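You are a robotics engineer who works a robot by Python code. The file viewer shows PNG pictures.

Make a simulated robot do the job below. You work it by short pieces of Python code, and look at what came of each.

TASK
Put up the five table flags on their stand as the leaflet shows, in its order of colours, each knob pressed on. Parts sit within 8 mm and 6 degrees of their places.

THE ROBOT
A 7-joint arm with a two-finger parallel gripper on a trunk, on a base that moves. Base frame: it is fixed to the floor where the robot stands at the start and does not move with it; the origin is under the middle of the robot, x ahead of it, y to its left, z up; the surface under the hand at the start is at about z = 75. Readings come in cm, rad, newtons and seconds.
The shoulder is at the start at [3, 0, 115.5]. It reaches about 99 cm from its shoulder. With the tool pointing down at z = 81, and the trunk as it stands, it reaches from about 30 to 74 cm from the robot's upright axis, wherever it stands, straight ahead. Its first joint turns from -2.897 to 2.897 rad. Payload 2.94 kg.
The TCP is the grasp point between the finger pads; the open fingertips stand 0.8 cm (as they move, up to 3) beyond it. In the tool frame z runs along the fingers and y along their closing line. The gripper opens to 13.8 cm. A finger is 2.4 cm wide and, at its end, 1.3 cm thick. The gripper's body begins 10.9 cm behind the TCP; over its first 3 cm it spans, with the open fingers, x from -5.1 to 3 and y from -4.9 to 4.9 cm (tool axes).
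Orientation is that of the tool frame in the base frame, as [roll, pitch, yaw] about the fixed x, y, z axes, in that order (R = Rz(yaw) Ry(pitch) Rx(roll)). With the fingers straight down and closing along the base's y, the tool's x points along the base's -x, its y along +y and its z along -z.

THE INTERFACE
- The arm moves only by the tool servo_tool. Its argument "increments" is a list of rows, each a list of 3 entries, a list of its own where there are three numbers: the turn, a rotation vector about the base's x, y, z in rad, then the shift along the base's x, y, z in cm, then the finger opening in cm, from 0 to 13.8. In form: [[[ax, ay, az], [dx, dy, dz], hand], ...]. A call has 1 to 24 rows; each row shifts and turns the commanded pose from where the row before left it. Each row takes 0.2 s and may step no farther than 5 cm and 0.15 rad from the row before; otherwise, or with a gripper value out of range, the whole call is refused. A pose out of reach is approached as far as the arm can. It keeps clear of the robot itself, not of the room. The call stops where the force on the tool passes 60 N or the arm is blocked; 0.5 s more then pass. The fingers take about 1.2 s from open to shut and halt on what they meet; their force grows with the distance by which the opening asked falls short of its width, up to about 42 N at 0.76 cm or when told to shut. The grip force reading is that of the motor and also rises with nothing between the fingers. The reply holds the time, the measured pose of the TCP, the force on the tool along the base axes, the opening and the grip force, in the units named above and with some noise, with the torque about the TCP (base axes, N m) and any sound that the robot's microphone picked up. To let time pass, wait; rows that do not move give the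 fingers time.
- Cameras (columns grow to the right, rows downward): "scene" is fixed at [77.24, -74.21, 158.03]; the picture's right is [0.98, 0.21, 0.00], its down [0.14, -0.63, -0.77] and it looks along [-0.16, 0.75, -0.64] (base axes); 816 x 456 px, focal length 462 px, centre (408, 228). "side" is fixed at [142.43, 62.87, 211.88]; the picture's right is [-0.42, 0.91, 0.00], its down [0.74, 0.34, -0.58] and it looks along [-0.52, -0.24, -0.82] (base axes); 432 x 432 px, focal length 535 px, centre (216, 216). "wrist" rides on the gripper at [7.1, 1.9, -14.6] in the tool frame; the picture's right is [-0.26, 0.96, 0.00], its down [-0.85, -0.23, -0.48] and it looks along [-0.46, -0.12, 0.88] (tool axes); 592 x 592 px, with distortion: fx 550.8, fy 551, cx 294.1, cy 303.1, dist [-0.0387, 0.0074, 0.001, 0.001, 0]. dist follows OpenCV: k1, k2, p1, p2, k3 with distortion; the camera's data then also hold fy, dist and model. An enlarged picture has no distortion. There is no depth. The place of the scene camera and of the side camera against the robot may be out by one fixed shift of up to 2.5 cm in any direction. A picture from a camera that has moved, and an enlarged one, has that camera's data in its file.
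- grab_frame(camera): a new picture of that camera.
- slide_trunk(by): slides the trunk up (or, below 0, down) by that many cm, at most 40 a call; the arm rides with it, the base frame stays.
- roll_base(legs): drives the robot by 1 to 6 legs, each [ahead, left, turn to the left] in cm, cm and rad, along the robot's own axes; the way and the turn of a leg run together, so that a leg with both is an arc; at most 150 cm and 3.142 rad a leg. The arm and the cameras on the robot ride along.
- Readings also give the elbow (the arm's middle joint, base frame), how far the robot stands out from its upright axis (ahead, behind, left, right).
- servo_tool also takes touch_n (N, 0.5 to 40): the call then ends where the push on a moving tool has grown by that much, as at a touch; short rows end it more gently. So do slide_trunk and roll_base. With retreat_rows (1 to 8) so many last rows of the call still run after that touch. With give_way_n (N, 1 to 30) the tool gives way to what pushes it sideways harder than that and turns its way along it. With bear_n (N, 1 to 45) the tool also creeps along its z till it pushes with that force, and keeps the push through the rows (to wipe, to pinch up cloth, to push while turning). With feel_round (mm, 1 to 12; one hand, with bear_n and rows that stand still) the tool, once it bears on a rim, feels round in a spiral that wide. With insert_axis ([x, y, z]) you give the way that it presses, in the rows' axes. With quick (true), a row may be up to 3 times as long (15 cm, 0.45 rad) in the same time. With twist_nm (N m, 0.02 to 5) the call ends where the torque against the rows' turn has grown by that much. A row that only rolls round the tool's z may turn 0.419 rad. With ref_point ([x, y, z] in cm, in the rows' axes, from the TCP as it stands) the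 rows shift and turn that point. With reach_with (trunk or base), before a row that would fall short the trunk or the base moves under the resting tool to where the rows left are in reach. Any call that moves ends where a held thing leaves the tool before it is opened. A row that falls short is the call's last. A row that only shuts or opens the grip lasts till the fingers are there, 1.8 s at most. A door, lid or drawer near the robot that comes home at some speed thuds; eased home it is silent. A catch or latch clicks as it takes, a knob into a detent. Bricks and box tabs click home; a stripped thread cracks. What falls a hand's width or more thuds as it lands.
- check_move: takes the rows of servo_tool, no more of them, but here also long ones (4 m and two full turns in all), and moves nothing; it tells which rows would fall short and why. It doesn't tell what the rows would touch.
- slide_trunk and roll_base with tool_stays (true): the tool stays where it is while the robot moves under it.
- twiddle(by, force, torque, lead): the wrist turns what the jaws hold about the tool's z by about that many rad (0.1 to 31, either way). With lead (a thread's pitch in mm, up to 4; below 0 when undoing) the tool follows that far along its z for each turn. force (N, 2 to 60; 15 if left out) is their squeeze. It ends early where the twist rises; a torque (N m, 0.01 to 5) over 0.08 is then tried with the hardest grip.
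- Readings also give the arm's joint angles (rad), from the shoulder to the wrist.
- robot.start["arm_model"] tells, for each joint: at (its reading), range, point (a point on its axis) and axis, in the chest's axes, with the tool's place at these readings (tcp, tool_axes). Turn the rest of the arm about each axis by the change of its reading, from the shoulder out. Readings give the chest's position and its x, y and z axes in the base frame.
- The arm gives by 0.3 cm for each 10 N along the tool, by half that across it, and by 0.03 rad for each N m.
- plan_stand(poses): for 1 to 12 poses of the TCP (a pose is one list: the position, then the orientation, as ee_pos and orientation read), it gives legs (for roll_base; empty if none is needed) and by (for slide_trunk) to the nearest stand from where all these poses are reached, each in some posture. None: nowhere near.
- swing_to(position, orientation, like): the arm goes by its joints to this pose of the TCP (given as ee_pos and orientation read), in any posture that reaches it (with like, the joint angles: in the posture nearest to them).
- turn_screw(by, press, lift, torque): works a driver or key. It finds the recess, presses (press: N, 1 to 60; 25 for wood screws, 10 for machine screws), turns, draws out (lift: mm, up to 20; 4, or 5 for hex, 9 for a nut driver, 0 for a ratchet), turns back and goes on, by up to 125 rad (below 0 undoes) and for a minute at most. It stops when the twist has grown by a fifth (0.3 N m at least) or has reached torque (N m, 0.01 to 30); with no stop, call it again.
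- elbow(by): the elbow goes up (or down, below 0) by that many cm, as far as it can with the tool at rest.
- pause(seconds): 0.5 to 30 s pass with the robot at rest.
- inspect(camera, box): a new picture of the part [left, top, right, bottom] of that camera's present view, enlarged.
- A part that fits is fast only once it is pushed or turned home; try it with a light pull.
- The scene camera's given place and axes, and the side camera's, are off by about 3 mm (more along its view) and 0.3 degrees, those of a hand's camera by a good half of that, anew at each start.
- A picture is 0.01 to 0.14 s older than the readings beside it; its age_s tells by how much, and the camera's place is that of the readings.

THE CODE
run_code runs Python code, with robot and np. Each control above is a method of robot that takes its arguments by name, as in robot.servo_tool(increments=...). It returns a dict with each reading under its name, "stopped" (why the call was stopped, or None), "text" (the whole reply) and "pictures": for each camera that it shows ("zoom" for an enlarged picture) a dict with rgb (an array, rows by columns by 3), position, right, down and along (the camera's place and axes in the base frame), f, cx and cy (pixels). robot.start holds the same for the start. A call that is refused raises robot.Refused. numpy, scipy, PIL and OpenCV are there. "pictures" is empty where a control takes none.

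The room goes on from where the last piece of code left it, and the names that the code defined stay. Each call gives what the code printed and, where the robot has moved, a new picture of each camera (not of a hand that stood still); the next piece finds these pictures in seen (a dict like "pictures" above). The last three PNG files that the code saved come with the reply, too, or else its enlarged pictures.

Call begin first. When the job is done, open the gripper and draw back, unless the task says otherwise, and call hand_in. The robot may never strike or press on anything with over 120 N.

Request:
begin()

```text
The code runs in /workdir/runs/start0.
t: 0.0
ee_pos: [42.24, -9.3, 110.14]
orientation: [3.141, -0.001, -3.142]
force: [-0.4, 0.3, 0.5]
moment: [0.0, 0.0, 0.0]
opening: 13.83
finger_force: 0.1
joint angles: [0.321, 0.124, 0.096, 1.937, -0.014, 1.08, -0.22]
elbow: [10.48, -1.86, 150.72]
trunk travel left (down, up): [-37.5, 7.9]
robot x, y, heading: [-0.06, 0.09, 0.004]
stands out: [47.3, 28.3, 28.3, 28.3]
chest position: [-0.05, -0.08, 115.46]
chest axes: [[1.0, 0.0, 0.0], [0.0, 1.0, 0.0], [0.0, 0.0, 1.0]]
at 0 s; pictures: scene, wrist, side
```

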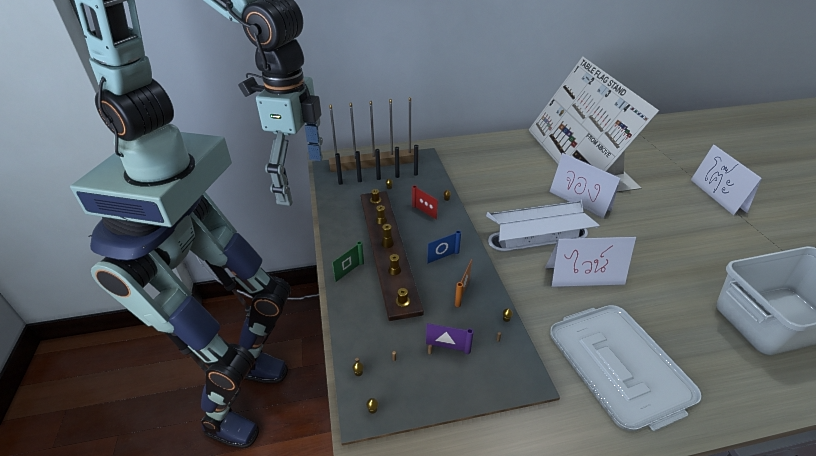

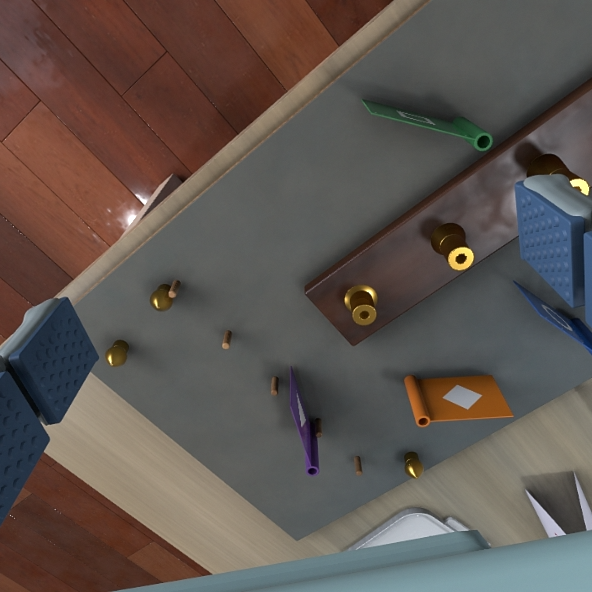

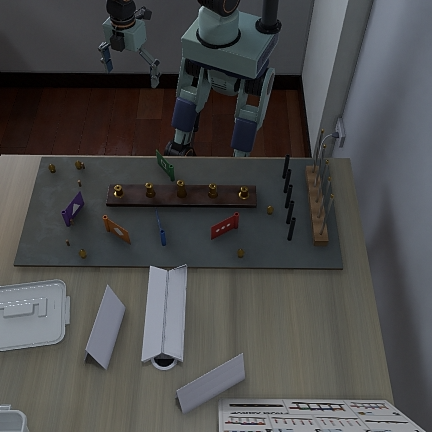

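```python
from PIL import Image
import cv2
def save(p,name):
    Image.fromarray(p['rgb']).save(name)
r=robot.inspect(camera='scene',box=[520,50,670,200]); save(r['pictures']['zoom'],'a.png'); print(r['text']); print(r['pictures']['zoom']['rgb'].shape)
r=robot.inspect(camera='scene',box=[310,85,470,245]); save(r['pictures']['zoom'],'b.png')
r=robot.inspect(camera='scene',box=[320,230,530,440]); save(r['pictures']['zoom'],'c.png')
print(robot.start.keys()); print(robot.start['arm_model'])
```

```text
3.04 times; it has an f, cx and cy of its own
(456, 816, 3)
dict_keys(['stopped', 'text', 't', 'ee_pos', 'orientation', 'force', 'moment', 'opening', 'finger_force', 'joint angles', 'elbow', 'trunk travel left (down, up)', 'robot x, y, heading', 'stands out', 'chest position', 'chest axes', 'pictures', 'arm_model'])
{'at': [0.32132, 0.12462, 0.09634, 1.93801, -0.01379, 1.07949, -0.21904], 'range': [[-2.86234, 2.86234], [-1.46608, 2.05949], [-2.56563, 2.56563], [0.03491, 2.56563], [-2.86234, 2.86234], [-2.00713, 2.00713], [-3.00197, 3.00197]], 'point': [[3.0, 0.0, -14.0], [3.0, 0.0, 0.0], [4.27, -0.42, 10.72], [10.56, -2.17, 35.3], [21.76, -4.71, 33.03], [42.24, -9.28, 21.8], [42.24, -9.28, 14.8]], 'axis': [[0.0, 0.0, -1.0], [0.3158, 0.9488, 0.0], [0.118, -0.0393, 0.9922], [0.2238, 0.9746, 0.012], [0.8606, -0.1918, -0.4717], [0.2175, 0.9761, -0.0002], [0.0, -0.0002, -1.0]], 'slides': [False, False, False, False, False, False, False], 'tcp': [42.24, -9.28, -5.4], 'tool_axes': [[-1.0, 0.0001, 0.0], [0.0001, 1.0, -0.0002], [0.0, -0.0002, -1.0]]}
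at 0 s; pictures: a.png, b.png, c.png
```

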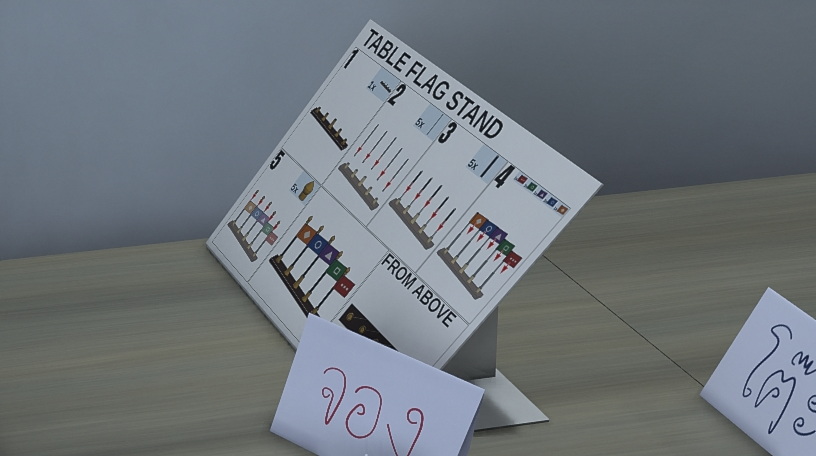

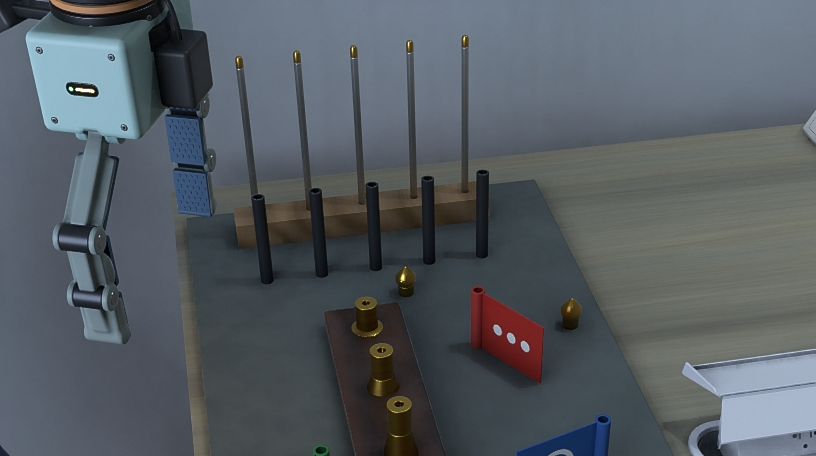

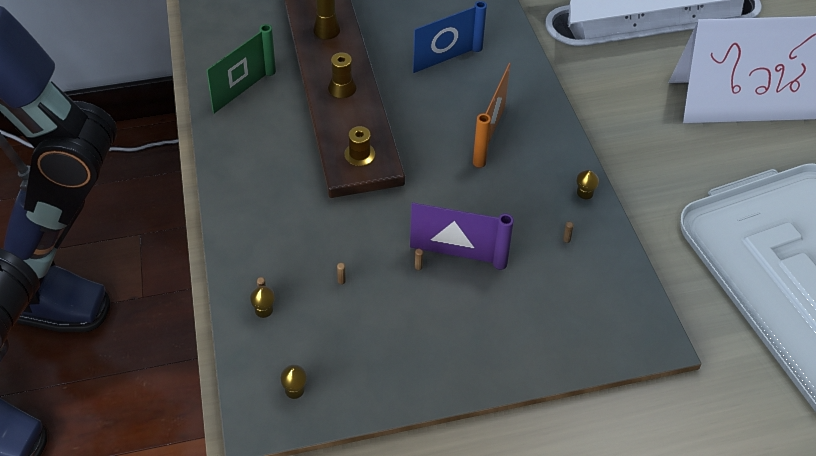

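```python
r=robot.inspect(camera='scene',box=[530,55,660,131]); save(r['pictures']['zoom'],'a.png'); print(r['text'])
r=robot.inspect(camera='scene',box=[520,100,650,176]); save(r['pictures']['zoom'],'b.png')
r=robot.inspect(camera='side',box=[215,330,431,432]); save(r['pictures']['zoom'],'c.png')
print({k:(v if k!='rgb' else v.shape) for k,v in robot.start['pictures']['wrist'].items()})
print({k:(v if k!='rgb' else v.shape) for k,v in robot.start['pictures']['scene'].items()})
print({k:(v if k!='rgb' else v.shape) for k,v in robot.start['pictures']['side'].items()})
```

```text
6.00 times; it has an f, cx and cy of its own
{'position': array([ 35.09,  -7.2 , 124.72]), 'right': array([ 2.625e-01,  9.649e-01, -5.000e-04]), 'down': array([ 0.8488, -0.2308,  0.4755]), 'along': array([ 0.4588, -0.1253, -0.8797]), 'f': 550.8, 'cx': 294.1, 'cy': 303.1, 'fy': 551.0, 'dist': array([-0.0387,  0.0074,  0.001 ,  0.001 ,  0.    ]), 'model': 'radial', 'age_s': 0.045, 'rgb': (592, 592, 3)}
{'position': array([ 77.24, -74.21, 158.03]), 'right': array([0.9774, 0.2114, 0.    ]), 'down': array([ 0.1357, -0.6274, -0.7668]), 'along': array([-0.1621,  0.7494, -0.6419]), 'f': 462.1, 'cx': 408.0, 'cy': 228.0, 'age_s': 0.038, 'rgb': (456, 816, 3)}
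{'position': array([142.43,  62.87, 211.88]), 'right': array([-0.4168,  0.909 ,  0.    ]), 'down': array([ 0.7425,  0.3404, -0.5769]), 'along': array([-0.5244, -0.2404, -0.8168]), 'f': 534.9, 'cx': 216.0, 'cy': 216.0, 'age_s': 0.033, 'rgb': (432, 432, 3)}
at 0 s; pictures: a.png, b.png, c.png
```

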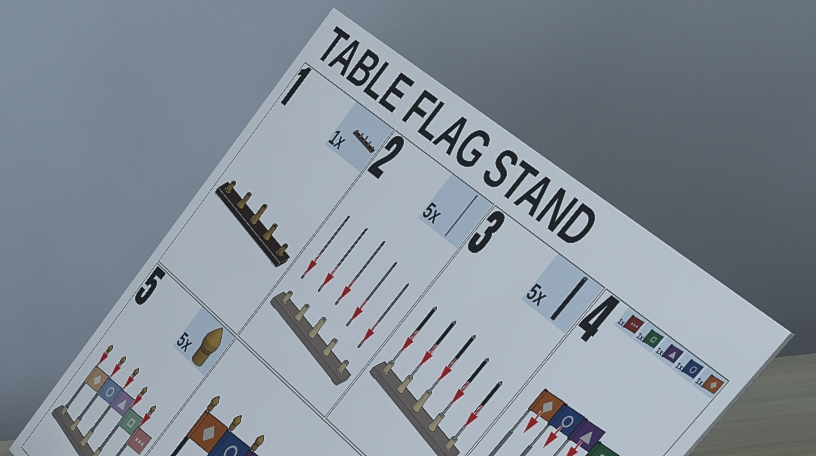

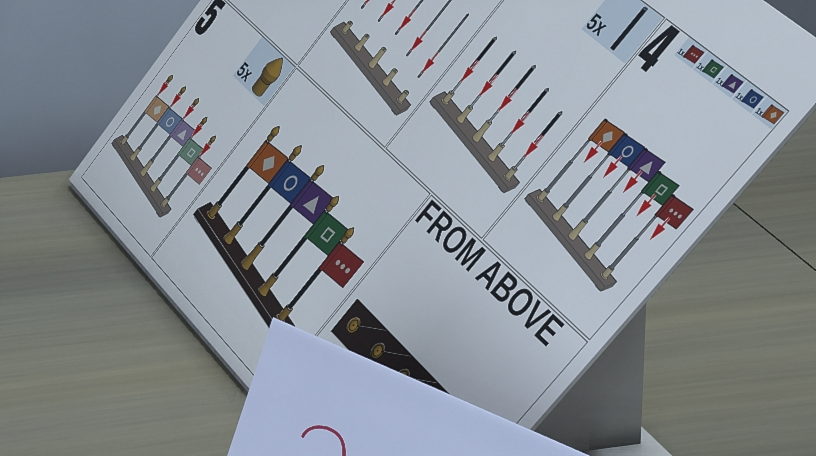

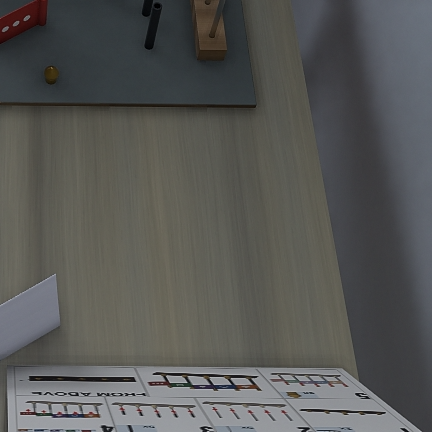

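```python
from scipy.spatial.transform import Rotation as Rot
import time
np.set_printoptions(precision=3,suppress=True,linewidth=160)
def ray(p,uv):
    u,v=uv
    if 'dist' in p and p.get('dist') is not None and np.any(np.array(p['dist'])!=0):
        K=np.array([[p['f'],0,p['cx']],[0,p.get('fy',p['f']),p['cy']],[0,0,1.]])
        x,y=cv2.undistortPoints(np.array([[[u,v]]],float),K,np.array(p['dist'],float))[0,0]
    else:
        x=(u-p['cx'])/p['f']; y=(v-p['cy'])/p.get('fy',p['f'])
    d=np.array(p['along'])+x*np.array(p['right'])+y*np.array(p['down'])
    return np.array(p['position'],float),d/np.linalg.norm(d)
def onz(p,uv,z):
    o,d=ray(p,uv); return o+d*(z-o[2])/d[2]
def proj(p,X):
    X=np.atleast_2d(X)-np.array(p['position'])
    c=np.stack([X@np.array(p['right']),X@np.array(p['down']),X@np.array(p['along'])],1)
    x=c[:,0]/c[:,2]; y=c[:,1]/c[:,2]
    if 'dist' in p and p.get('dist') is not None:
        k1,k2,p1,p2,k3=p['dist']; r2=x*x+y*y; s=1+k1*r2+k2*r2**2+k3*r2**3
        x,y=x*s+2*p1*x*y+p2*(r2+2*x*x), y*s+p1*(r2+2*y*y)+2*p2*x*y
    out=np.stack([p['cx']+p['f']*x,p['cy']+p.get('fy',p['f'])*y],1)
    return out[0] if len(out)==1 else out
def tri(obs):
    A=np.zeros((3,3));b=np.zeros(3)
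    rs=[ray(p,uv) for p,uv in obs]
    for o,d in rs:
        M=np.eye(3)-np.outer(d,d);A+=M;b+=M@o
    X=np.linalg.solve(A,b)
    return X,[float(np.linalg.norm(np.cross(X-o,d))) for o,d in rs]
S=robot.start['pictures']
sc,sd,wr=S['scene'],S['side'],S['wrist']
for n,a,b in [('mat1',(343,443),(41,157)),('mat2',(558,399),(15,265)),('mat3',(435,149),(342,268)),('mat4',(310,161),(329,158)),('s1',(402,292),(118,189)),('s3',(387,226),(181,184)),('s5',(375,191),(244,190))]:
    print(n,tri([(sc,a),(sd,b)]))
print(tri([(sc,(402,292)),(wr,(364,314))]),tri([(sc,(558,399)),(wr,(297,540))]))
print(tri([(sc,(529,130)),(sd,(392,402))]))
print(onz(sc,(584,57),100),onz(sc,(659,111),100))
```

```text
mat1 (array([ 58.357, -39.792,  77.478]), [0.19323793044132398, 0.19323793044132198])
mat2 (array([ 95.547, -22.75 ,  76.546]), [0.2523269345930438, 0.25232693459303945])
mat3 (array([56.996, 63.958, 76.705]), [0.171495986945448, 0.17149598694544552])
mat4 (array([17.841, 47.578, 76.614]), [0.231841283043819, 0.2318412830438174])
s1 (array([61.738, -7.188, 81.742]), [0.42185509058964726, 0.42185509058964815])
s3 (array([53.861, 10.784, 84.653]), [0.4161907917243247, 0.4161907917243249])
s5 (array([45.854, 28.356, 81.827]), [0.4596999663159265, 0.45969996631592736])
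(array([60.923, -7.218, 81.442]), [0.575260526236486, 0.5752605262364641]) (array([ 95.09 , -22.845,  76.243]), [0.42043927674481274, 0.4204392767448242])
(array([88.44 , 86.563, 75.837]), [0.05326730452554911, 0.05326730452556341])
[103.156  97.879 100.   ] [120.584  58.384 100.   ]
at 0 s; pictures: none, as the robot has not moved
```

```python
ST={'last':robot.start,'hand':13.8}
def Rof(r): return Rot.from_euler('xyz',r['orientation']).as_matrix()
def pose():
    r=ST['last']; return np.array(r['ee_pos'],float),Rof(r)
def keep(r):
    if 'ee_pos' in r: ST['last']=r
    return r
def brief(r):
    print('t',r.get('t'),'pos',np.array(r['ee_pos']),'ori',np.array(r['orientation']),'F',r['force'],'M',r.get('moment'),'open',r['opening'],'ff',r['finger_force'],'stop',r['stopped'])
R0=np.diag([-1.,1,-1])
def Rz(a): return Rot.from_euler('z',a).as_matrix()
def Ry(a): return Rot.from_euler('y',a).as_matrix()
def Rx(a): return Rot.from_euler('x',a).as_matrix()
def Rdown(yaw_deg,tilt_deg=0):
    # yaw about base z; tilt>0 points the fingers forward (along the yaw heading)
    return Rz(np.radians(yaw_deg))@Ry(-np.radians(tilt_deg))@R0
def rows_to(p,R=None,hand=None,step=4.0,astep=0.13,frm=None):
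    p0,Rc=pose() if frm is None else frm
    if R is None: R=Rc
    if hand is None: hand=ST['hand']
    dp=np.array(p,float)-p0; rv=Rot.from_matrix(R@Rc.T).as_rotvec()
    n=max(1,int(np.ceil(np.linalg.norm(dp)/step)),int(np.ceil(np.linalg.norm(rv)/astep)))
    return [[list(map(float,rv/n)),list(map(float,dp/n)),float(hand)] for _ in range(n)]
def servo(rows,**kw):
    r=None
    for i in range(0,len(rows),24):
        r=keep(robot.servo_tool(increments=rows[i:i+24],**kw))
        ST['hand']=rows[min(i+23,len(rows)-1)][2]
        if r['stopped']: print('STOPPED:',r['stopped']); break
    return r
def move(p,R=None,hand=None,step=4.0,astep=0.13,v=True,**kw):
    r=servo(rows_to(p,R,hand,step,astep),**kw)
    if v: brief(r)
    return r
def chk(p,R=None,frm=None):
    rows=rows_to(p,R,None,8,0.3,frm)
    return robot.check_move(increments=rows[:24])['text']
print(chk([52,25,118],Rdown(55,25)))
r=move([45,0,118],Rdown(10,5))
r=move([52,25,118],Rdown(55,25))
print(r['text'])
```

```text
every row is in reach
t 1.3 pos [ 45.12  -0.07 117.89] ori [ 3.141  0.087 -2.969] F [-0.1, -0.2, 0.4] M [0.02, 0.05, -0.03] open 13.83 ff 0.0 stop None
t 3.2 pos [ 51.82  25.21 117.92] ori [-3.141  0.436 -2.178] F [0.0, -0.7, -0.3] M [0.05, -0.05, 0.02] open 13.83 ff 0.1 stop None
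t: 3.2
ee_pos: [51.82, 25.21, 117.92]
orientation: [-3.141, 0.436, -2.178]
force: [0.0, -0.7, -0.3]
moment: [0.05, -0.05, 0.02]
opening: 13.83
finger_force: 0.1
joint angles: [0.0, 0.223, 0.422, 1.674, 0.176, 0.897, -0.653]
elbow: [13.95, 1.63, 150.17]
joints allow a turn about the tool's z of: [3.84, -3.316]
trunk travel left (down, up): [-37.5, 7.9]
robot x, y, heading: [-0.06, 0.09, 0.004]
stands out: [59.4, 28.3, 31.0, 28.3]
chest position: [-0.05, -0.09, 115.46]
chest axes: [[1.0, 0.0, 0.0], [0.0, 1.0, 0.0001], [0.0, -0.0001, 1.0]]
at 3 s; pictures: scene, wrist, side
```

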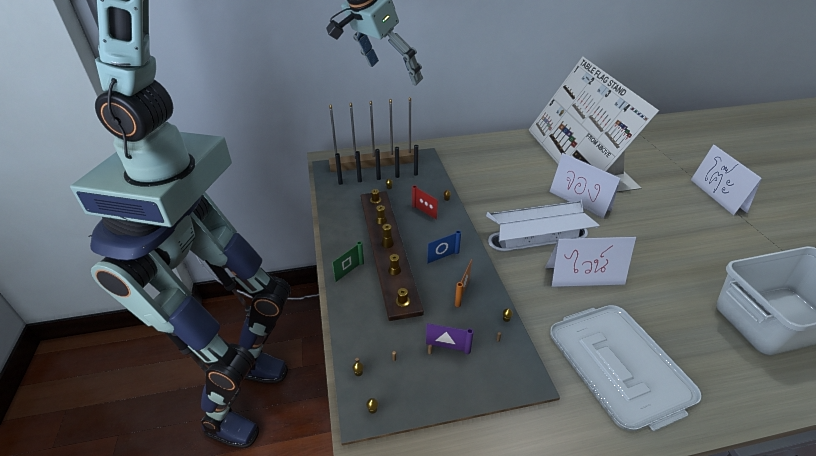

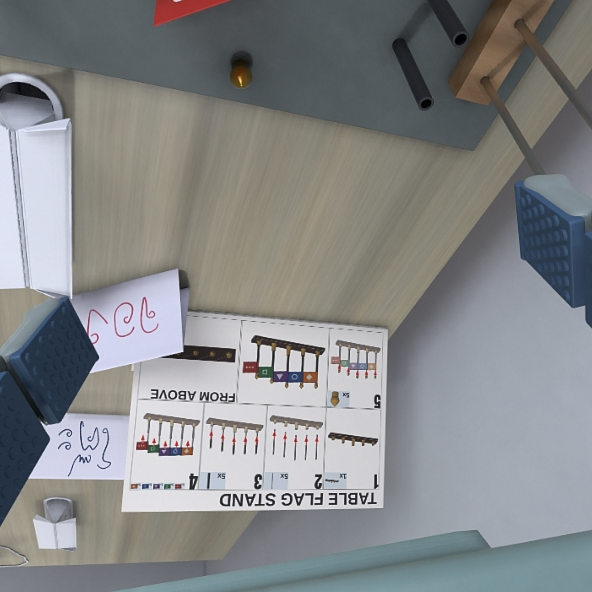

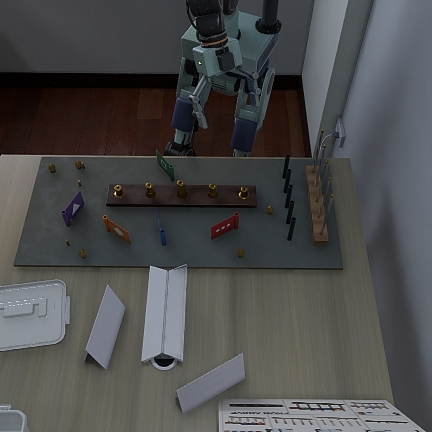

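```python
r=move([52,48,124],Rdown(42,22))
def zoom(cam,box,name=None,rot=False):
    r=robot.inspect(camera=cam,box=[float(b) for b in box]); p=r['pictures']['zoom']
    if name:
        im=p['rgb'][::-1,::-1] if rot else p['rgb']
        Image.fromarray(np.ascontiguousarray(im)).save(name)
    return p
p=robot.grab_frame(camera='wrist')['pictures']['wrist']
print(proj(p,[[88.4,86.6,75.8],[106,47,75.8],[103,97.9,100],[120.6,58.4,100]]))
```

```text
t 4.8 pos [ 51.97  48.02 123.95] ori [-3.139  0.379 -2.416] F [-0.4, -0.9, 0.2] M [-0.02, -0.01, -0.01] open 13.83 ff 0.0 stop None
[[376.388 267.591]
 [ 93.103 275.539]
 [414.039 460.083]
 [128.077 478.487]]
at 5 s; pictures: scene, wrist, side
```

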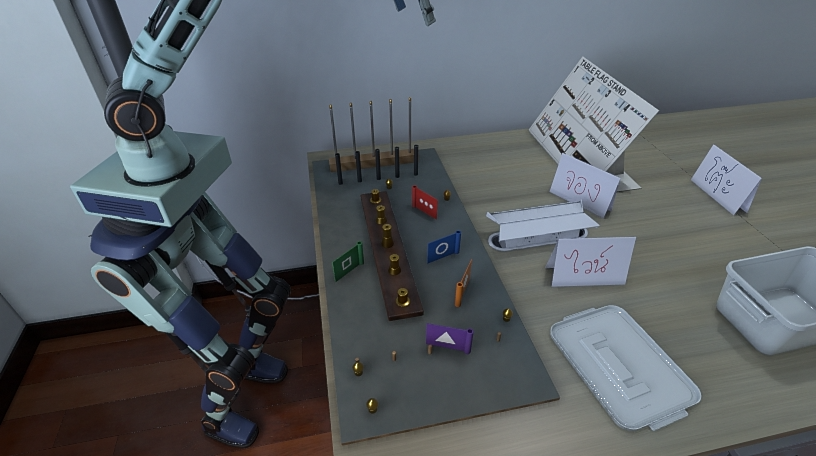

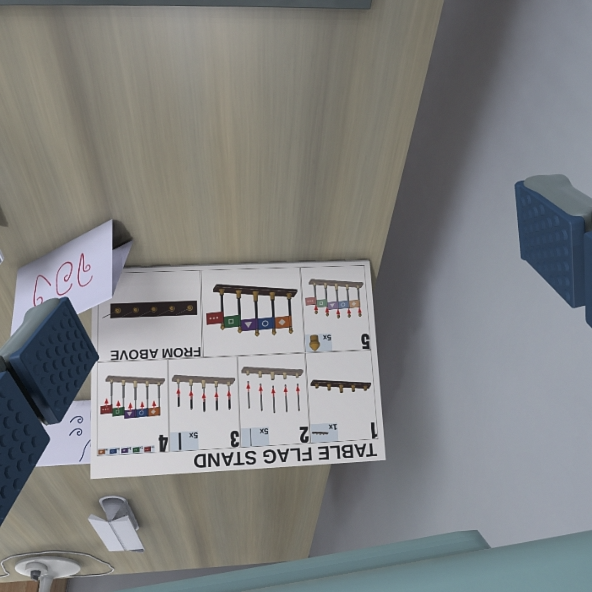

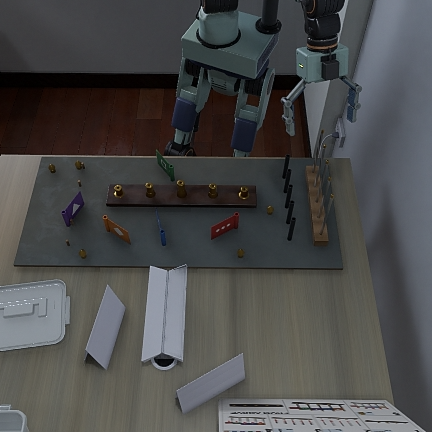

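```python
L0=zoom('wrist',[85,220,390,520],'a.png',True)
L1=zoom('wrist',[97,260,207,370],'b.png',True)
L2=zoom('wrist',[198,258,308,368],'c.png',True)
```

```text
at 5 s; pictures: a.png, b.png, c.png
```

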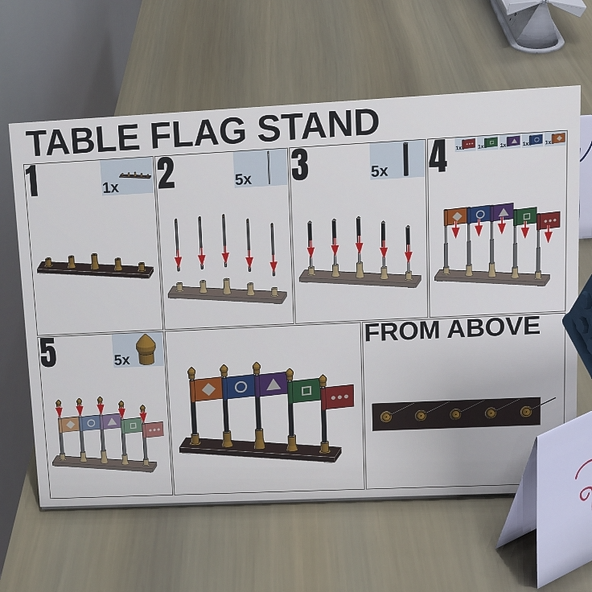

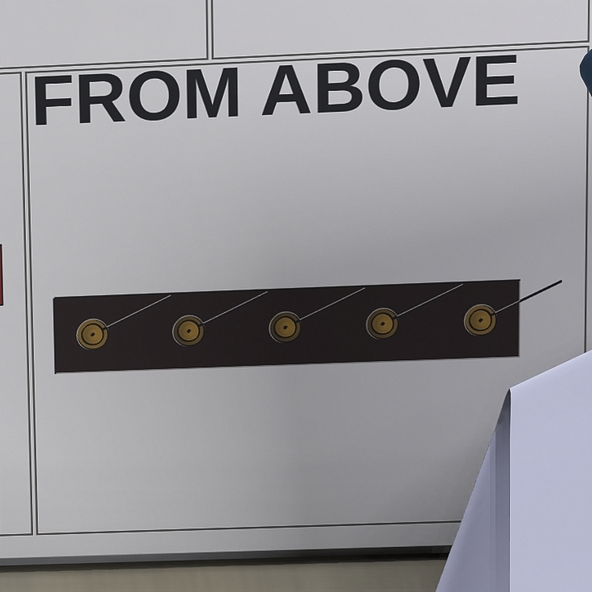

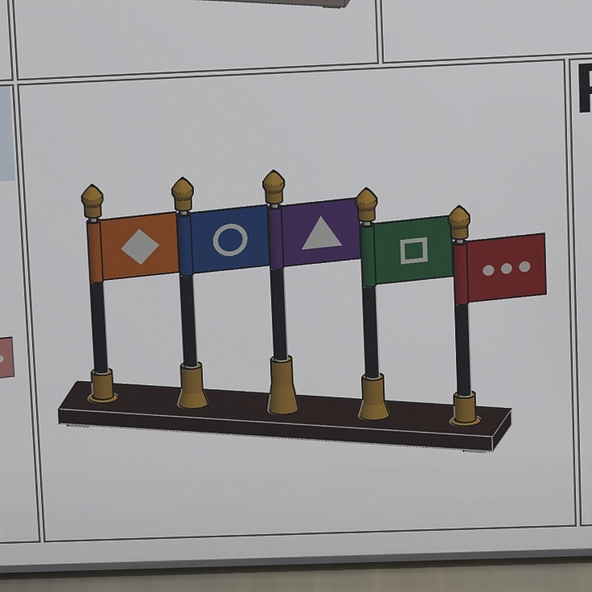

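```python
def unrot(p,uv): 
    h,w=p['rgb'].shape[:2]; return (w-1-uv[0],h-1-uv[1])
TL,e1=tri([(sc,(583.3,56.5)),(L0,unrot(L0,(10,124)))])
TR,e2=tri([(sc,(659,110.5)),(L0,unrot(L0,(580,86)))])
BL,e3=tri([(sc,(529,129.5)),(L0,unrot(L0,(41,507)))])
print(TL,TR,BL,e1,e2,e3)
ex=TR-TL; ey=BL-TL; print(np.linalg.norm(ex),np.linalg.norm(ey),np.degrees(np.arccos(ex@ey/np.linalg.norm(ex)/np.linalg.norm(ey))))
nrm=np.cross(ex,ey); nrm/=np.linalg.norm(nrm); ex/=np.linalg.norm(ex); ey=np.cross(nrm,ex)
def onplane(p,uv):
    o,d=ray(p,uv); X=o+d*((TL-o)@nrm)/(d@nrm); return np.array([(X-TL)@ex,-(X-TL)@ey])
cs=[(92,334),(188.5,330),(285,327),(382,323.5),(480,320)]
ts=[(171,295),(268,291.5),(365,288),(463,284.5),(562,281.5)]
C=np.array([onplane(L1,unrot(L1,c)) for c in cs]);T=np.array([onplane(L1,unrot(L1,c)) for c in ts])
ax=C[-1]-C[0]; a0=np.arctan2(ax[1],ax[0]); print(np.degrees(a0),C)
print(np.degrees(np.arctan2((T-C)[:,1],(T-C)[:,0])-a0), np.linalg.norm(T-C,axis=1)/np.linalg.norm(ax)*4)
print([onplane(L1,unrot(L1,c)) for c in [(54,298),(520,280),(519,356),(55,373)]])
L3=zoom('wrist',[95,360,195,460],'a.png',True)
L4=zoom('wrist',[190,350,310,470],'b.png',True)
L5=zoom('wrist',[290,260,390,360],'c.png',True)
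```

```text
[101.742  91.139 101.88 ] [118.603  52.888 102.   ] [87.826 84.655 76.449] [0.5370591216091694, 0.5370591216091446] [0.5370132181141719, 0.5370132181141712] [0.6713202193000686, 0.6713202193000497]
41.80219820749805 29.706067759174847 89.52378990589382
0.11540996545940477 [[ 27.676 -23.961]
 [ 30.296 -23.941]
 [ 32.898 -23.95 ]
 [ 35.494 -23.944]
 [ 38.099 -23.94 ]]
[24.952 24.634 24.921 24.761 24.303] [0.916 0.911 0.91  0.911 0.91 ]
[array([ 26.662, -22.918]), array([ 39.153, -22.878]), array([ 39.134, -24.971]), array([ 26.643, -25.022])]
at 5 s; pictures: a.png, b.png, c.png
```

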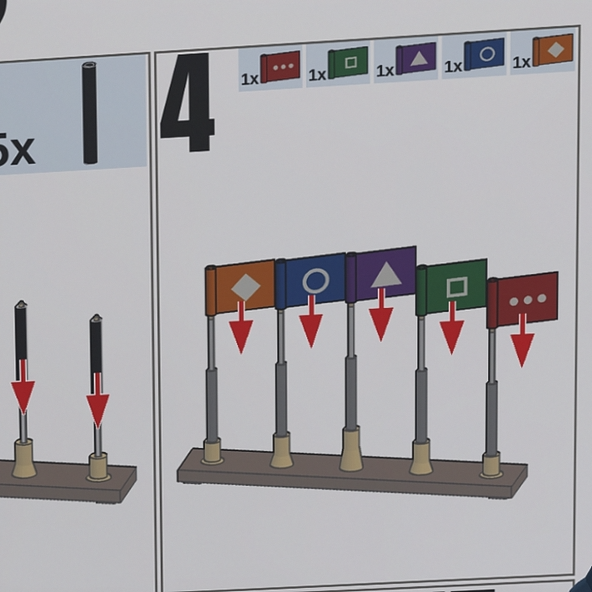

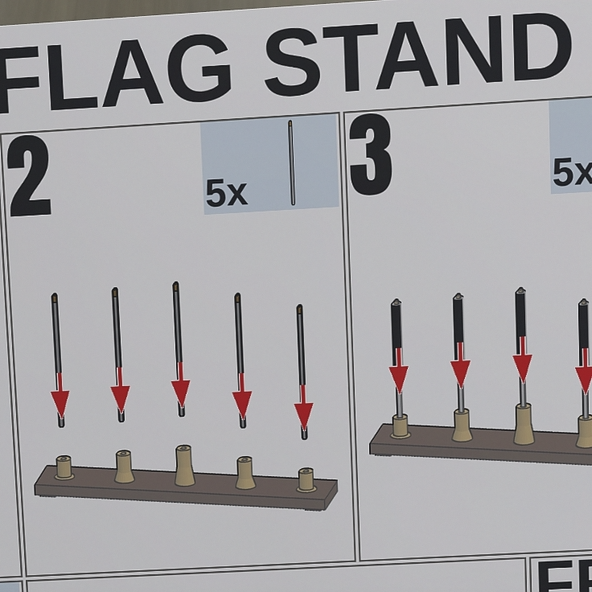

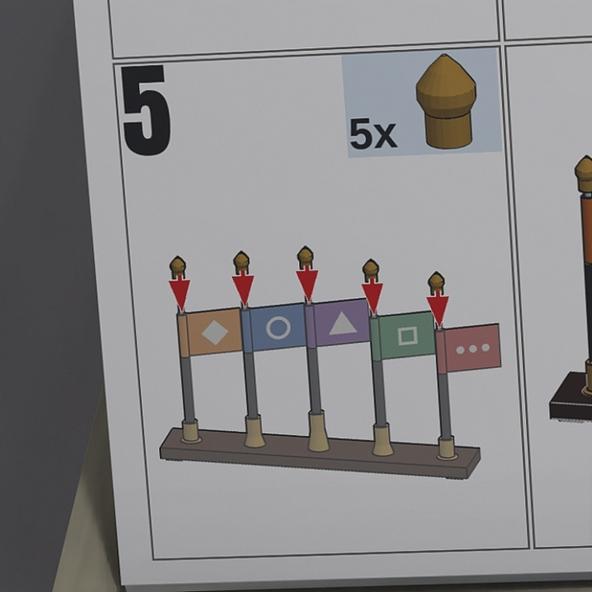

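```python
r=move([36,40,118],Rdown(40,0))
Z1=zoom('side',[265,120,385,250],'a.png')
Z2=zoom('scene',[310,90,440,195],'b.png')
print(r['text'])
```

```text
t 6.4 pos [ 36.    39.83 118.13] ori [-3.139  0.009 -2.441] F [-0.4, 1.1, 0.9] M [-0.04, -0.03, 0.02] open 13.83 ff 0.1 stop None
t: 6.4
ee_pos: [36.0, 39.83, 118.13]
orientation: [-3.139, 0.009, -2.441]
force: [-0.4, 1.1, 0.9]
moment: [-0.04, -0.03, 0.02]
opening: 13.83
finger_force: 0.1
joint angles: [-0.621, 0.394, 0.367, 1.361, -0.143, 1.401, 0.283]
elbow: [15.92, 10.77, 147.53]
joints allow a turn about the tool's z of: [2.967, -3.84]
trunk travel left (down, up): [-37.5, 7.9]
robot x, y, heading: [-0.06, 0.09, 0.004]
stands out: [42.4, 28.3, 47.4, 28.3]
chest position: [-0.04, -0.09, 115.46]
chest axes: [[1.0, 0.0, -0.0001], [0.0, 1.0, 0.0001], [0.0001, -0.0001, 1.0]]
at 6 s; pictures: scene, wrist, side, a.png, b.png
```

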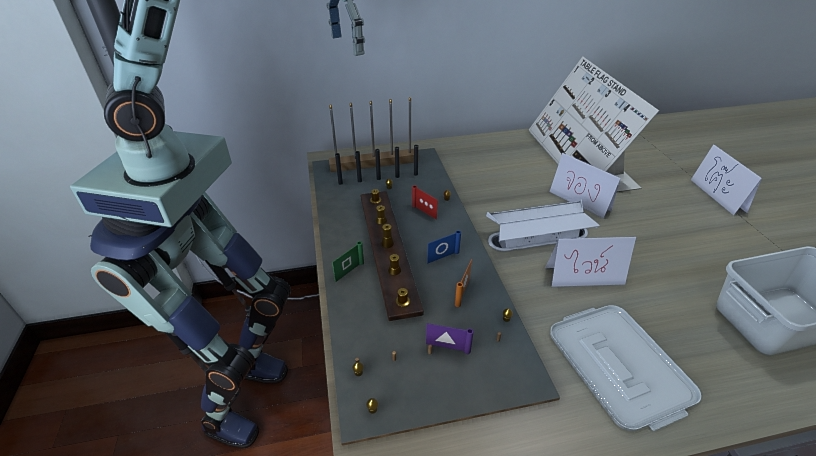

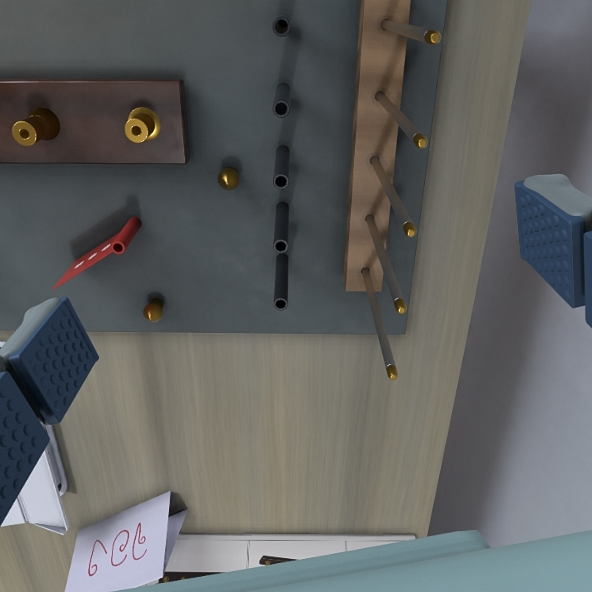

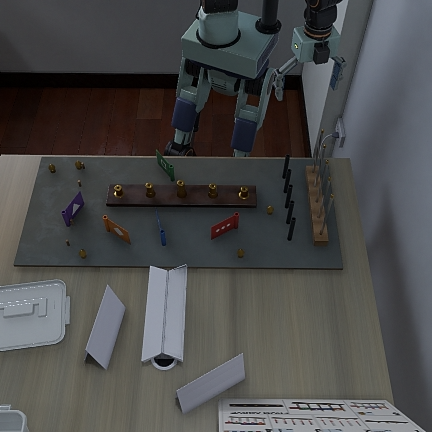

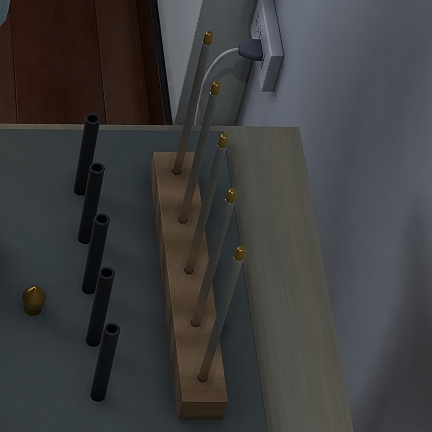

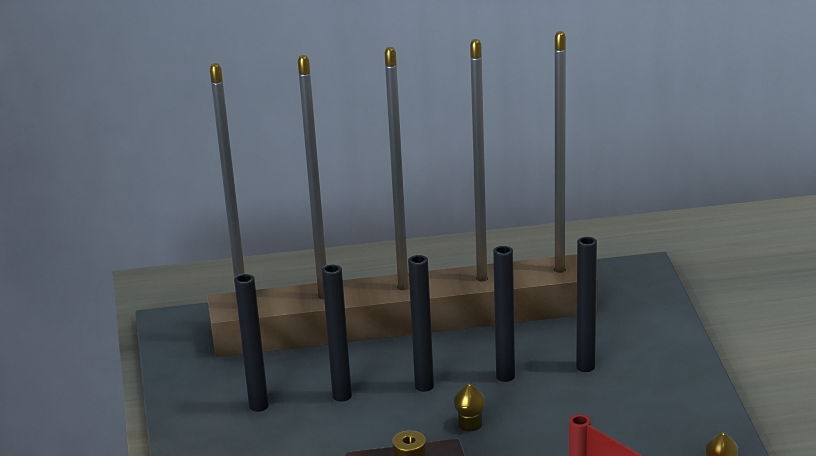

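```python
W1=seen['wrist']
poleT_sc=[(215,64),(303,56),(390,48),(475,40),(560,32)]
poleT_sd=[(208,33),(216,83),(223,136),(231,190),(241,248)]
poleT_w=[(435,38),(423,143),(411,233),(402,309),(392,375)]
slT_sc=[(245,278),(332,268),(418,259),(503,250),(587,241)]
slT_sd=[(93,119),(97,168),(102,218),(107,272),(112,328)]
slT_w=[(282,26),(282,108),(281,181),(281,246),(281,303)]
for i in range(5):
    print('pole',i,tri([(Z2,poleT_sc[i]),(Z1,poleT_sd[i]),(W1,poleT_w[i])]))
for i in range(5):
    print('sl',i,tri([(Z2,slT_sc[i]),(Z1,slT_sd[i]),(W1,slT_w[i])]))
r=move([45,22,112],Rdown(70,0))
```

```text
pole 0 (array([28.021, 44.908, 98.477]), [0.43881253400131986, 0.3871125060185916, 0.5385263982844939])
pole 1 (array([33.399, 47.414, 98.38 ]), [0.5009006752051924, 0.34848678180941023, 0.5542087474662492])
pole 2 (array([38.873, 49.842, 98.309]), [0.5639499827970081, 0.3543129449107467, 0.5665744454063307])
pole 3 (array([44.248, 52.293, 98.266]), [0.611096840884951, 0.32724611253485186, 0.5850361238017545])
pole 4 (array([49.72 , 54.78 , 98.196]), [0.6760256132449377, 0.2793966161420388, 0.6643173583985273])
sl 0 (array([31.666, 36.831, 87.061]), [0.4618433138474943, 0.396675034758891, 0.6093471315345297])
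sl 1 (array([37.075, 39.268, 87.013]), [0.524549379093283, 0.4120628189502255, 0.6207684468973154])
sl 2 (array([42.494, 41.677, 87.004]), [0.5319139631700761, 0.3287664016917695, 0.6012192337798112])
sl 3 (array([47.95 , 44.153, 86.917]), [0.556920937047904, 0.32553305640629365, 0.592144368629822])
sl 4 (array([53.382, 46.607, 86.837]), [0.6162524178324962, 0.32076821429533786, 0.6292382593106463])
t 8.2 pos [ 45.14  21.83 111.93] ori [ 3.136 -0.003 -1.913] F [-0.4, -0.6, 0.0] M [0.03, 0.0, -0.01] open 13.83 ff 0.0 stop None
at 8 s; pictures: scene, wrist, side
```

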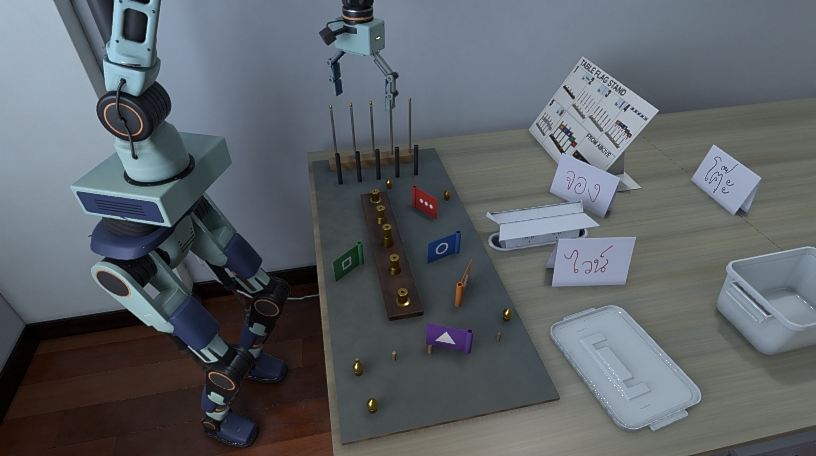

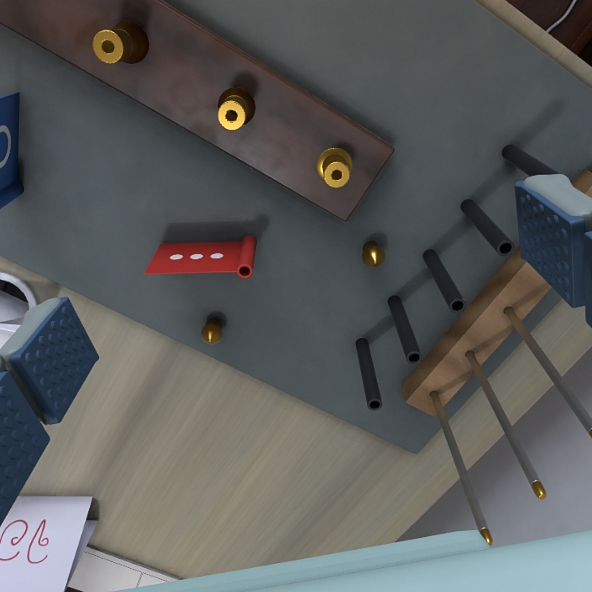

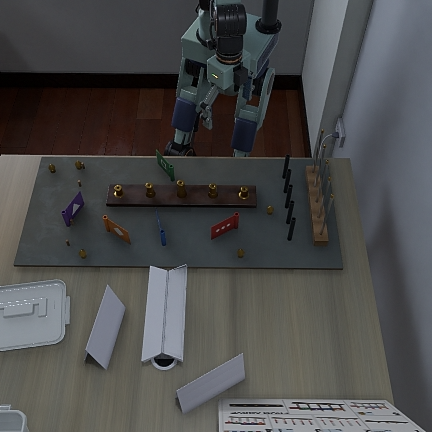

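```python
W2=seen['wrist']
a=zoom('wrist',[287,122,387,222],'a.png')
b=zoom('wrist',[185,60,285,160],'b.png')
c=zoom('wrist',[180,220,300,350],'c.png')
print({k:(v if k!='rgb' else v.shape) for k,v in a.items()})
print({k:(v if k!='rgb' else v.shape) for k,v in b.items()})
print({k:(v if k!='rgb' else v.shape) for k,v in W2.items()})
for i in range(4):
    p=robot.grab_frame(camera='wrist')['pictures']['wrist']; print(p['position'],p['along'])
for i in range(4):
    r=keep(robot.pause(seconds=0.5)); brief(r)
```

```text
{'position': array([ 41.13,  15.79, 126.6 ]), 'right': array([-0.822,  0.57 ,  0.006]), 'down': array([0.504, 0.722, 0.474]), 'along': array([ 0.266,  0.393, -0.88 ]), 'f': 3230.8, 'cx': 43.3, 'cy': 1068.2, 'age_s': 0.038, 'rgb': (592, 592, 3)}
{'position': array([ 41.13,  15.79, 126.6 ]), 'right': array([-0.822,  0.57 ,  0.006]), 'down': array([0.504, 0.722, 0.474]), 'along': array([ 0.266,  0.393, -0.88 ]), 'f': 3193.3, 'cx': 642.3, 'cy': 1423.9, 'age_s': 0.038, 'rgb': (592, 592, 3)}
{'position': array([ 41.13,  15.79, 126.6 ]), 'right': array([-0.822,  0.57 ,  0.006]), 'down': array([0.504, 0.722, 0.474]), 'along': array([ 0.266,  0.393, -0.88 ]), 'f': 550.8, 'cx': 294.1, 'cy': 303.1, 'fy': 551.0, 'dist': array([-0.039,  0.007,  0.001,  0.001,  0.   ]), 'model': 'radial', 'age_s': 0.038, 'rgb': (592, 592, 3)}
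[ 41.13  15.79 126.6 ] [ 0.266  0.393 -0.88 ]
[ 41.13  15.79 126.6 ] [ 0.266  0.393 -0.88 ]
[ 41.13  15.79 126.6 ] [ 0.266  0.393 -0.88 ]
[ 41.13  15.79 126.6 ] [ 0.266  0.393 -0.88 ]
t 8.7 pos [ 45.14  21.87 111.93] ori [ 3.136 -0.003 -1.913] F [-0.2, 0.8, -0.4] M [0.01, -0.04, -0.01] open 13.83 ff 0.0 stop None
t 9.2 pos [ 45.14  21.87 111.94] ori [ 3.136 -0.003 -1.913] F [0.2, 0.1, 0.2] M [0.02, -0.01, 0.01] open 13.83 ff 0.1 stop None
t 9.7 pos [ 45.14  21.87 111.94] ori [ 3.136 -0.003 -1.913] F [-0.6, -0.5, 0.3] M [0.01, -0.01, 0.01] open 13.83 ff 0.0 stop None
t 10.2 pos [ 45.14  21.87 111.94] ori [ 3.136 -0.003 -1.913] F [0.4, 0.8, 0.5] M [0.01, -0.03, -0.01] open 13.83 ff 0.0 stop None
at 10 s; pictures: scene, wrist, side, a.png, b.png, c.png
```

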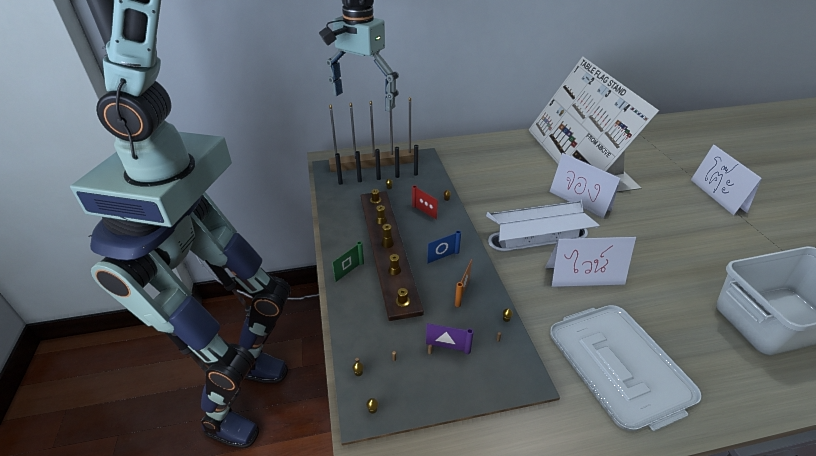

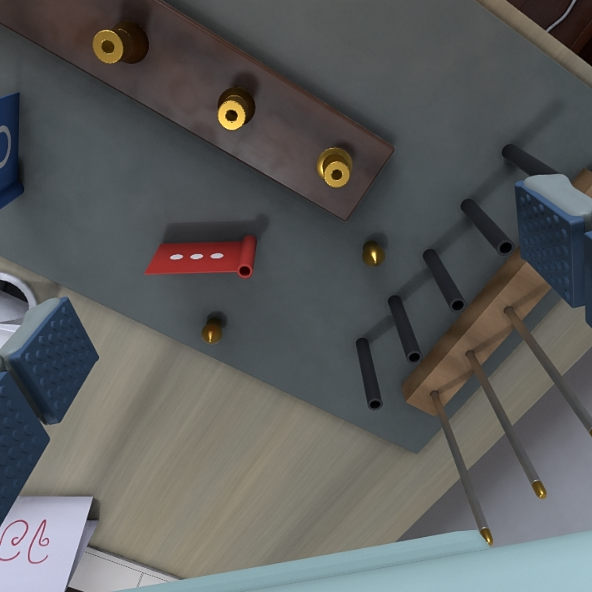

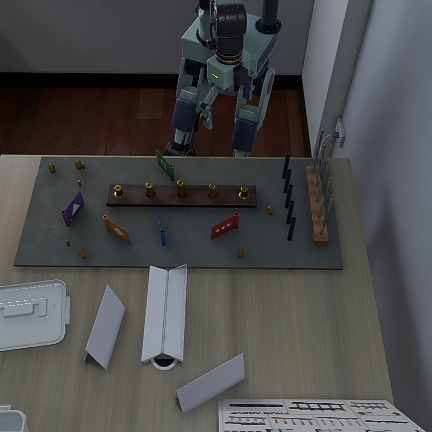

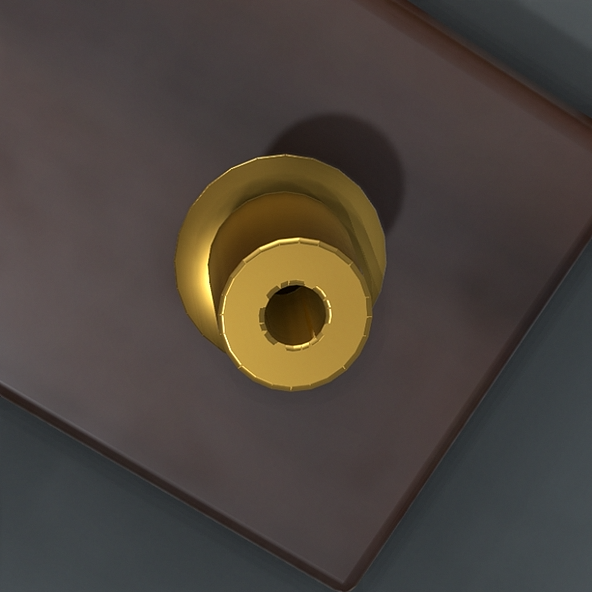

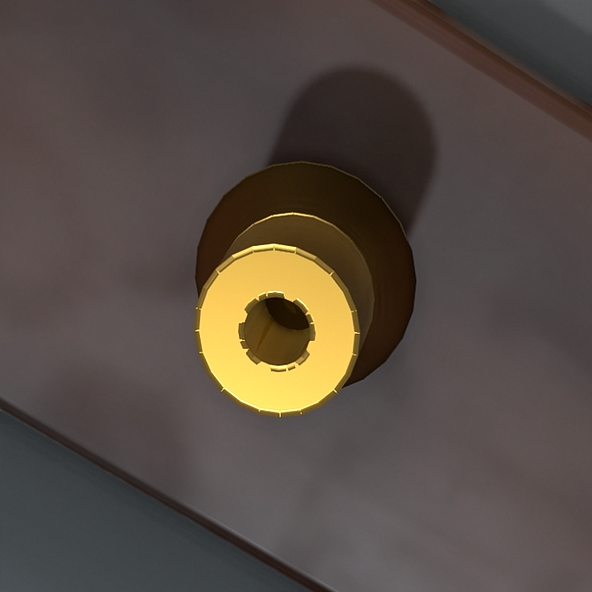

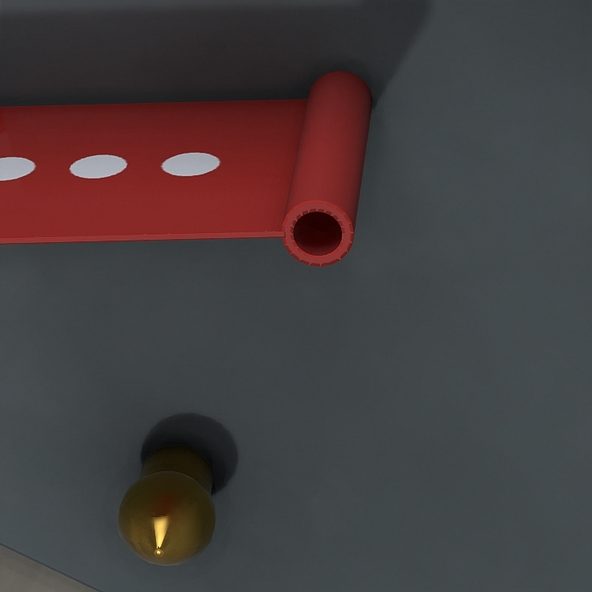

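```python
from scipy.signal import fftconvolve
from scipy.optimize import least_squares
def rectify(p,X0,half=2.0,res=60,ex=np.array([1.,0,0]),ey=np.array([0,1.,0])):
    n=int(half*res); g=np.arange(-n,n+1)/res
    gx,gy=np.meshgrid(g,g)
    P=np.array(X0)[None,:]+gx.reshape(-1,1)*ex+gy.reshape(-1,1)*ey
    uv=proj(p,P).reshape(gx.shape+(2,)).astype(np.float32)
    return cv2.remap(p['rgb'],uv[...,0],uv[...,1],cv2.INTER_CUBIC,borderMode=cv2.BORDER_REPLICATE),n
def fit_ring(p,X0,radii,search=0.7,res=60,sig=1.5):
    half=max(radii)+search+0.2
    im,n=rectify(p,X0,half,res)
    f=np.sqrt(im.astype(np.float32)+4)
    f=cv2.GaussianBlur(f,(0,0),sig)
    G=0
    for c in range(3):
        gx=cv2.Sobel(f[...,c],cv2.CV_32F,1,0);gy=cv2.Sobel(f[...,c],cv2.CV_32F,0,1)
        G=G+(gx+1j*gy)**2
    G=G/(np.abs(G)+1e-6)**0.7
    m=int((max(radii)+0.15)*res); g=np.arange(-m,m+1); kx,ky=np.meshgrid(g,g); rr=np.hypot(kx,ky); ph=np.arctan2(ky,kx)
    K=sum(np.exp(-0.5*((rr-r*res)/1.5)**2)/(r*res) for r in radii)*np.exp(-2j*ph)
    Sx=fftconvolve(G,K[::-1,::-1],mode='same').real
    s=int(search*res); sub=Sx[n-s:n+s+1,n-s:n+s+1]
    iy,ix=np.unravel_index(np.argmax(sub),sub.shape); iy+=n-s; ix+=n-s
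    def pk(a,b,c): 
        d=a-2*b+c
        return 0.5*(a-c)/d if d<0 else 0
    fx=ix+pk(*Sx[iy,ix-1:ix+2]); fy=iy+pk(*Sx[iy-1:iy+2,ix])
    X=np.array(X0,float)+np.array([(fx-n)/res,(fy-n)/res,0])
    vis=im.copy()
    for r in radii:
        for a in np.arange(0,6.28,0.3): cv2.circle(vis,(int(round(fx+r*res*np.cos(a))),int(round(fy+r*res*np.sin(a)))),1,(0,255,0),-1)
    return X,Sx[iy,ix],vis
def zoom_at(cam,X,pfull,size=None,name=None):
    uv=proj(pfull,X); h,w=pfull['rgb'].shape[:2]
    if size is None: size=h/6
    sx=size*w/h
    return zoom(cam,[max(0,uv[0]-sx/2),max(0,uv[1]-size/2),min(w,uv[0]+sx/2),min(h,uv[1]+size/2)],name)
def sheet(ims,name,cols=5,sz=200):
    ims=[cv2.resize(i,(sz,sz),interpolation=cv2.INTER_AREA) for i in ims]
    while len(ims)%cols: ims.append(np.zeros((sz,sz,3),np.uint8))
    Image.fromarray(np.vstack([np.hstack(ims[i:i+cols]) for i in range(0,len(ims),cols)])).save(name)
W2=seen['wrist']
print('s5',tri([(W1,(136,131)),(W2,(336.5,175))]))
print('s4',tri([(W1,(25,133.5)),(W2,(232,116))]))
print('red',tri([(W1,(119,248)),(W2,(245.5,271))]))
for i,uv in [(1,(505,247)),(2,(458,305)),(3,(414,358)),(4,(375,405))]:
    print('sl',i,tri([(W1,slT_w[i]),(W2,uv)]))
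print('p3',tri([(W1,poleT_w[3]),(W2,(542,496))]))
X5=tri([(W1,(136,131)),(W2,(336.5,175))])[0]
a=zoom_at('wrist',X5,W2)
for r_ in np.arange(0.36,1.2,0.03):
    print(round(r_,2),round(fit_ring(a,X5,[r_],0.2)[1],2),end='; ')
Xs=tri([(W1,slT_w[2]),(W2,(458,305))])[0]; b=zoom_at('wrist',Xs,W2,name='b.png'); print()
for r_ in np.arange(0.36,0.9,0.03):
    print(round(r_,2),round(fit_ring(b,Xs,[r_],0.2)[1],2),end='; ')
Xr=tri([(W1,(119,248)),(W2,(245.5,271))])[0]; c=zoom_at('wrist',Xr,W2); print()
for r_ in np.arange(0.36,0.9,0.03):
    print(round(r_,2),round(fit_ring(c,Xr,[r_],0.2)[1],2),end='; ')
```

```text
s5 (array([44.928, 28.046, 81.316]), [0.1065592005218803, 0.10655920052186833])
s4 (array([48.905, 19.201, 82.591]), [0.11572521689831743, 0.1157252168983351])
red (array([55.876, 30.163, 83.045]), [0.08617517765176232, 0.08617517765172947])
sl 1 (array([36.67 , 39.042, 86.563]), [0.09095774919552109, 0.09095774919553902])
sl 2 (array([42.097, 41.417, 86.819]), [0.09490594937683035, 0.0949059493768218])
sl 3 (array([47.586, 43.899, 86.822]), [0.14802603750458154, 0.14802603750458063])
sl 4 (array([52.957, 46.322, 86.854]), [0.1910585978158366, 0.1910585978158591])
p3 (array([43.881, 52.025, 98.163]), [0.14478234828721567, 0.1447823482872351])
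0.36 47.12; 0.39 54.99; 0.42 82.06; 0.45 84.49; 0.48 68.06; 0.51 51.72; 0.54 37.46; 0.57 32.0; 0.6 28.45; 0.63 25.36; 0.66 23.1; 0.69 23.88; 0.72 30.62; 0.75 38.87; 0.78 38.42; 0.81 32.92; 0.84 33.38; 0.87 34.14; 0.9 36.31; 0.93 39.59; 0.96 43.45; 0.99 49.07; 1.02 67.49; 1.05 79.16; 1.08 78.84; 1.11 64.46; 1.14 51.04; 1.17 44.13; 
0.36 47.89; 0.39 52.86; 0.42 65.77; 0.45 81.31; 0.48 74.25; 0.51 55.85; 0.54 50.62; 0.57 47.83; 0.6 42.69; 0.63 35.25; 0.66 35.61; 0.69 36.1; 0.72 30.33; 0.75 23.37; 0.78 18.24; 0.81 16.92; 0.84 15.47; 0.87 14.65; 0.9 14.92; 
0.36 50.35; 0.39 58.35; 0.42 65.8; 0.45 81.1; 0.48 79.88; 0.51 59.16; 0.54 55.54; 0.57 58.92; 0.6 55.92; 0.63 46.17; 0.66 47.02; 0.69 48.65; 0.72 41.41; 0.75 29.4; 0.78 25.28; 0.81 21.98; 0.84 19.08; 0.87 17.03; 0.9 14.25;
at 10 s; pictures: b.png
```

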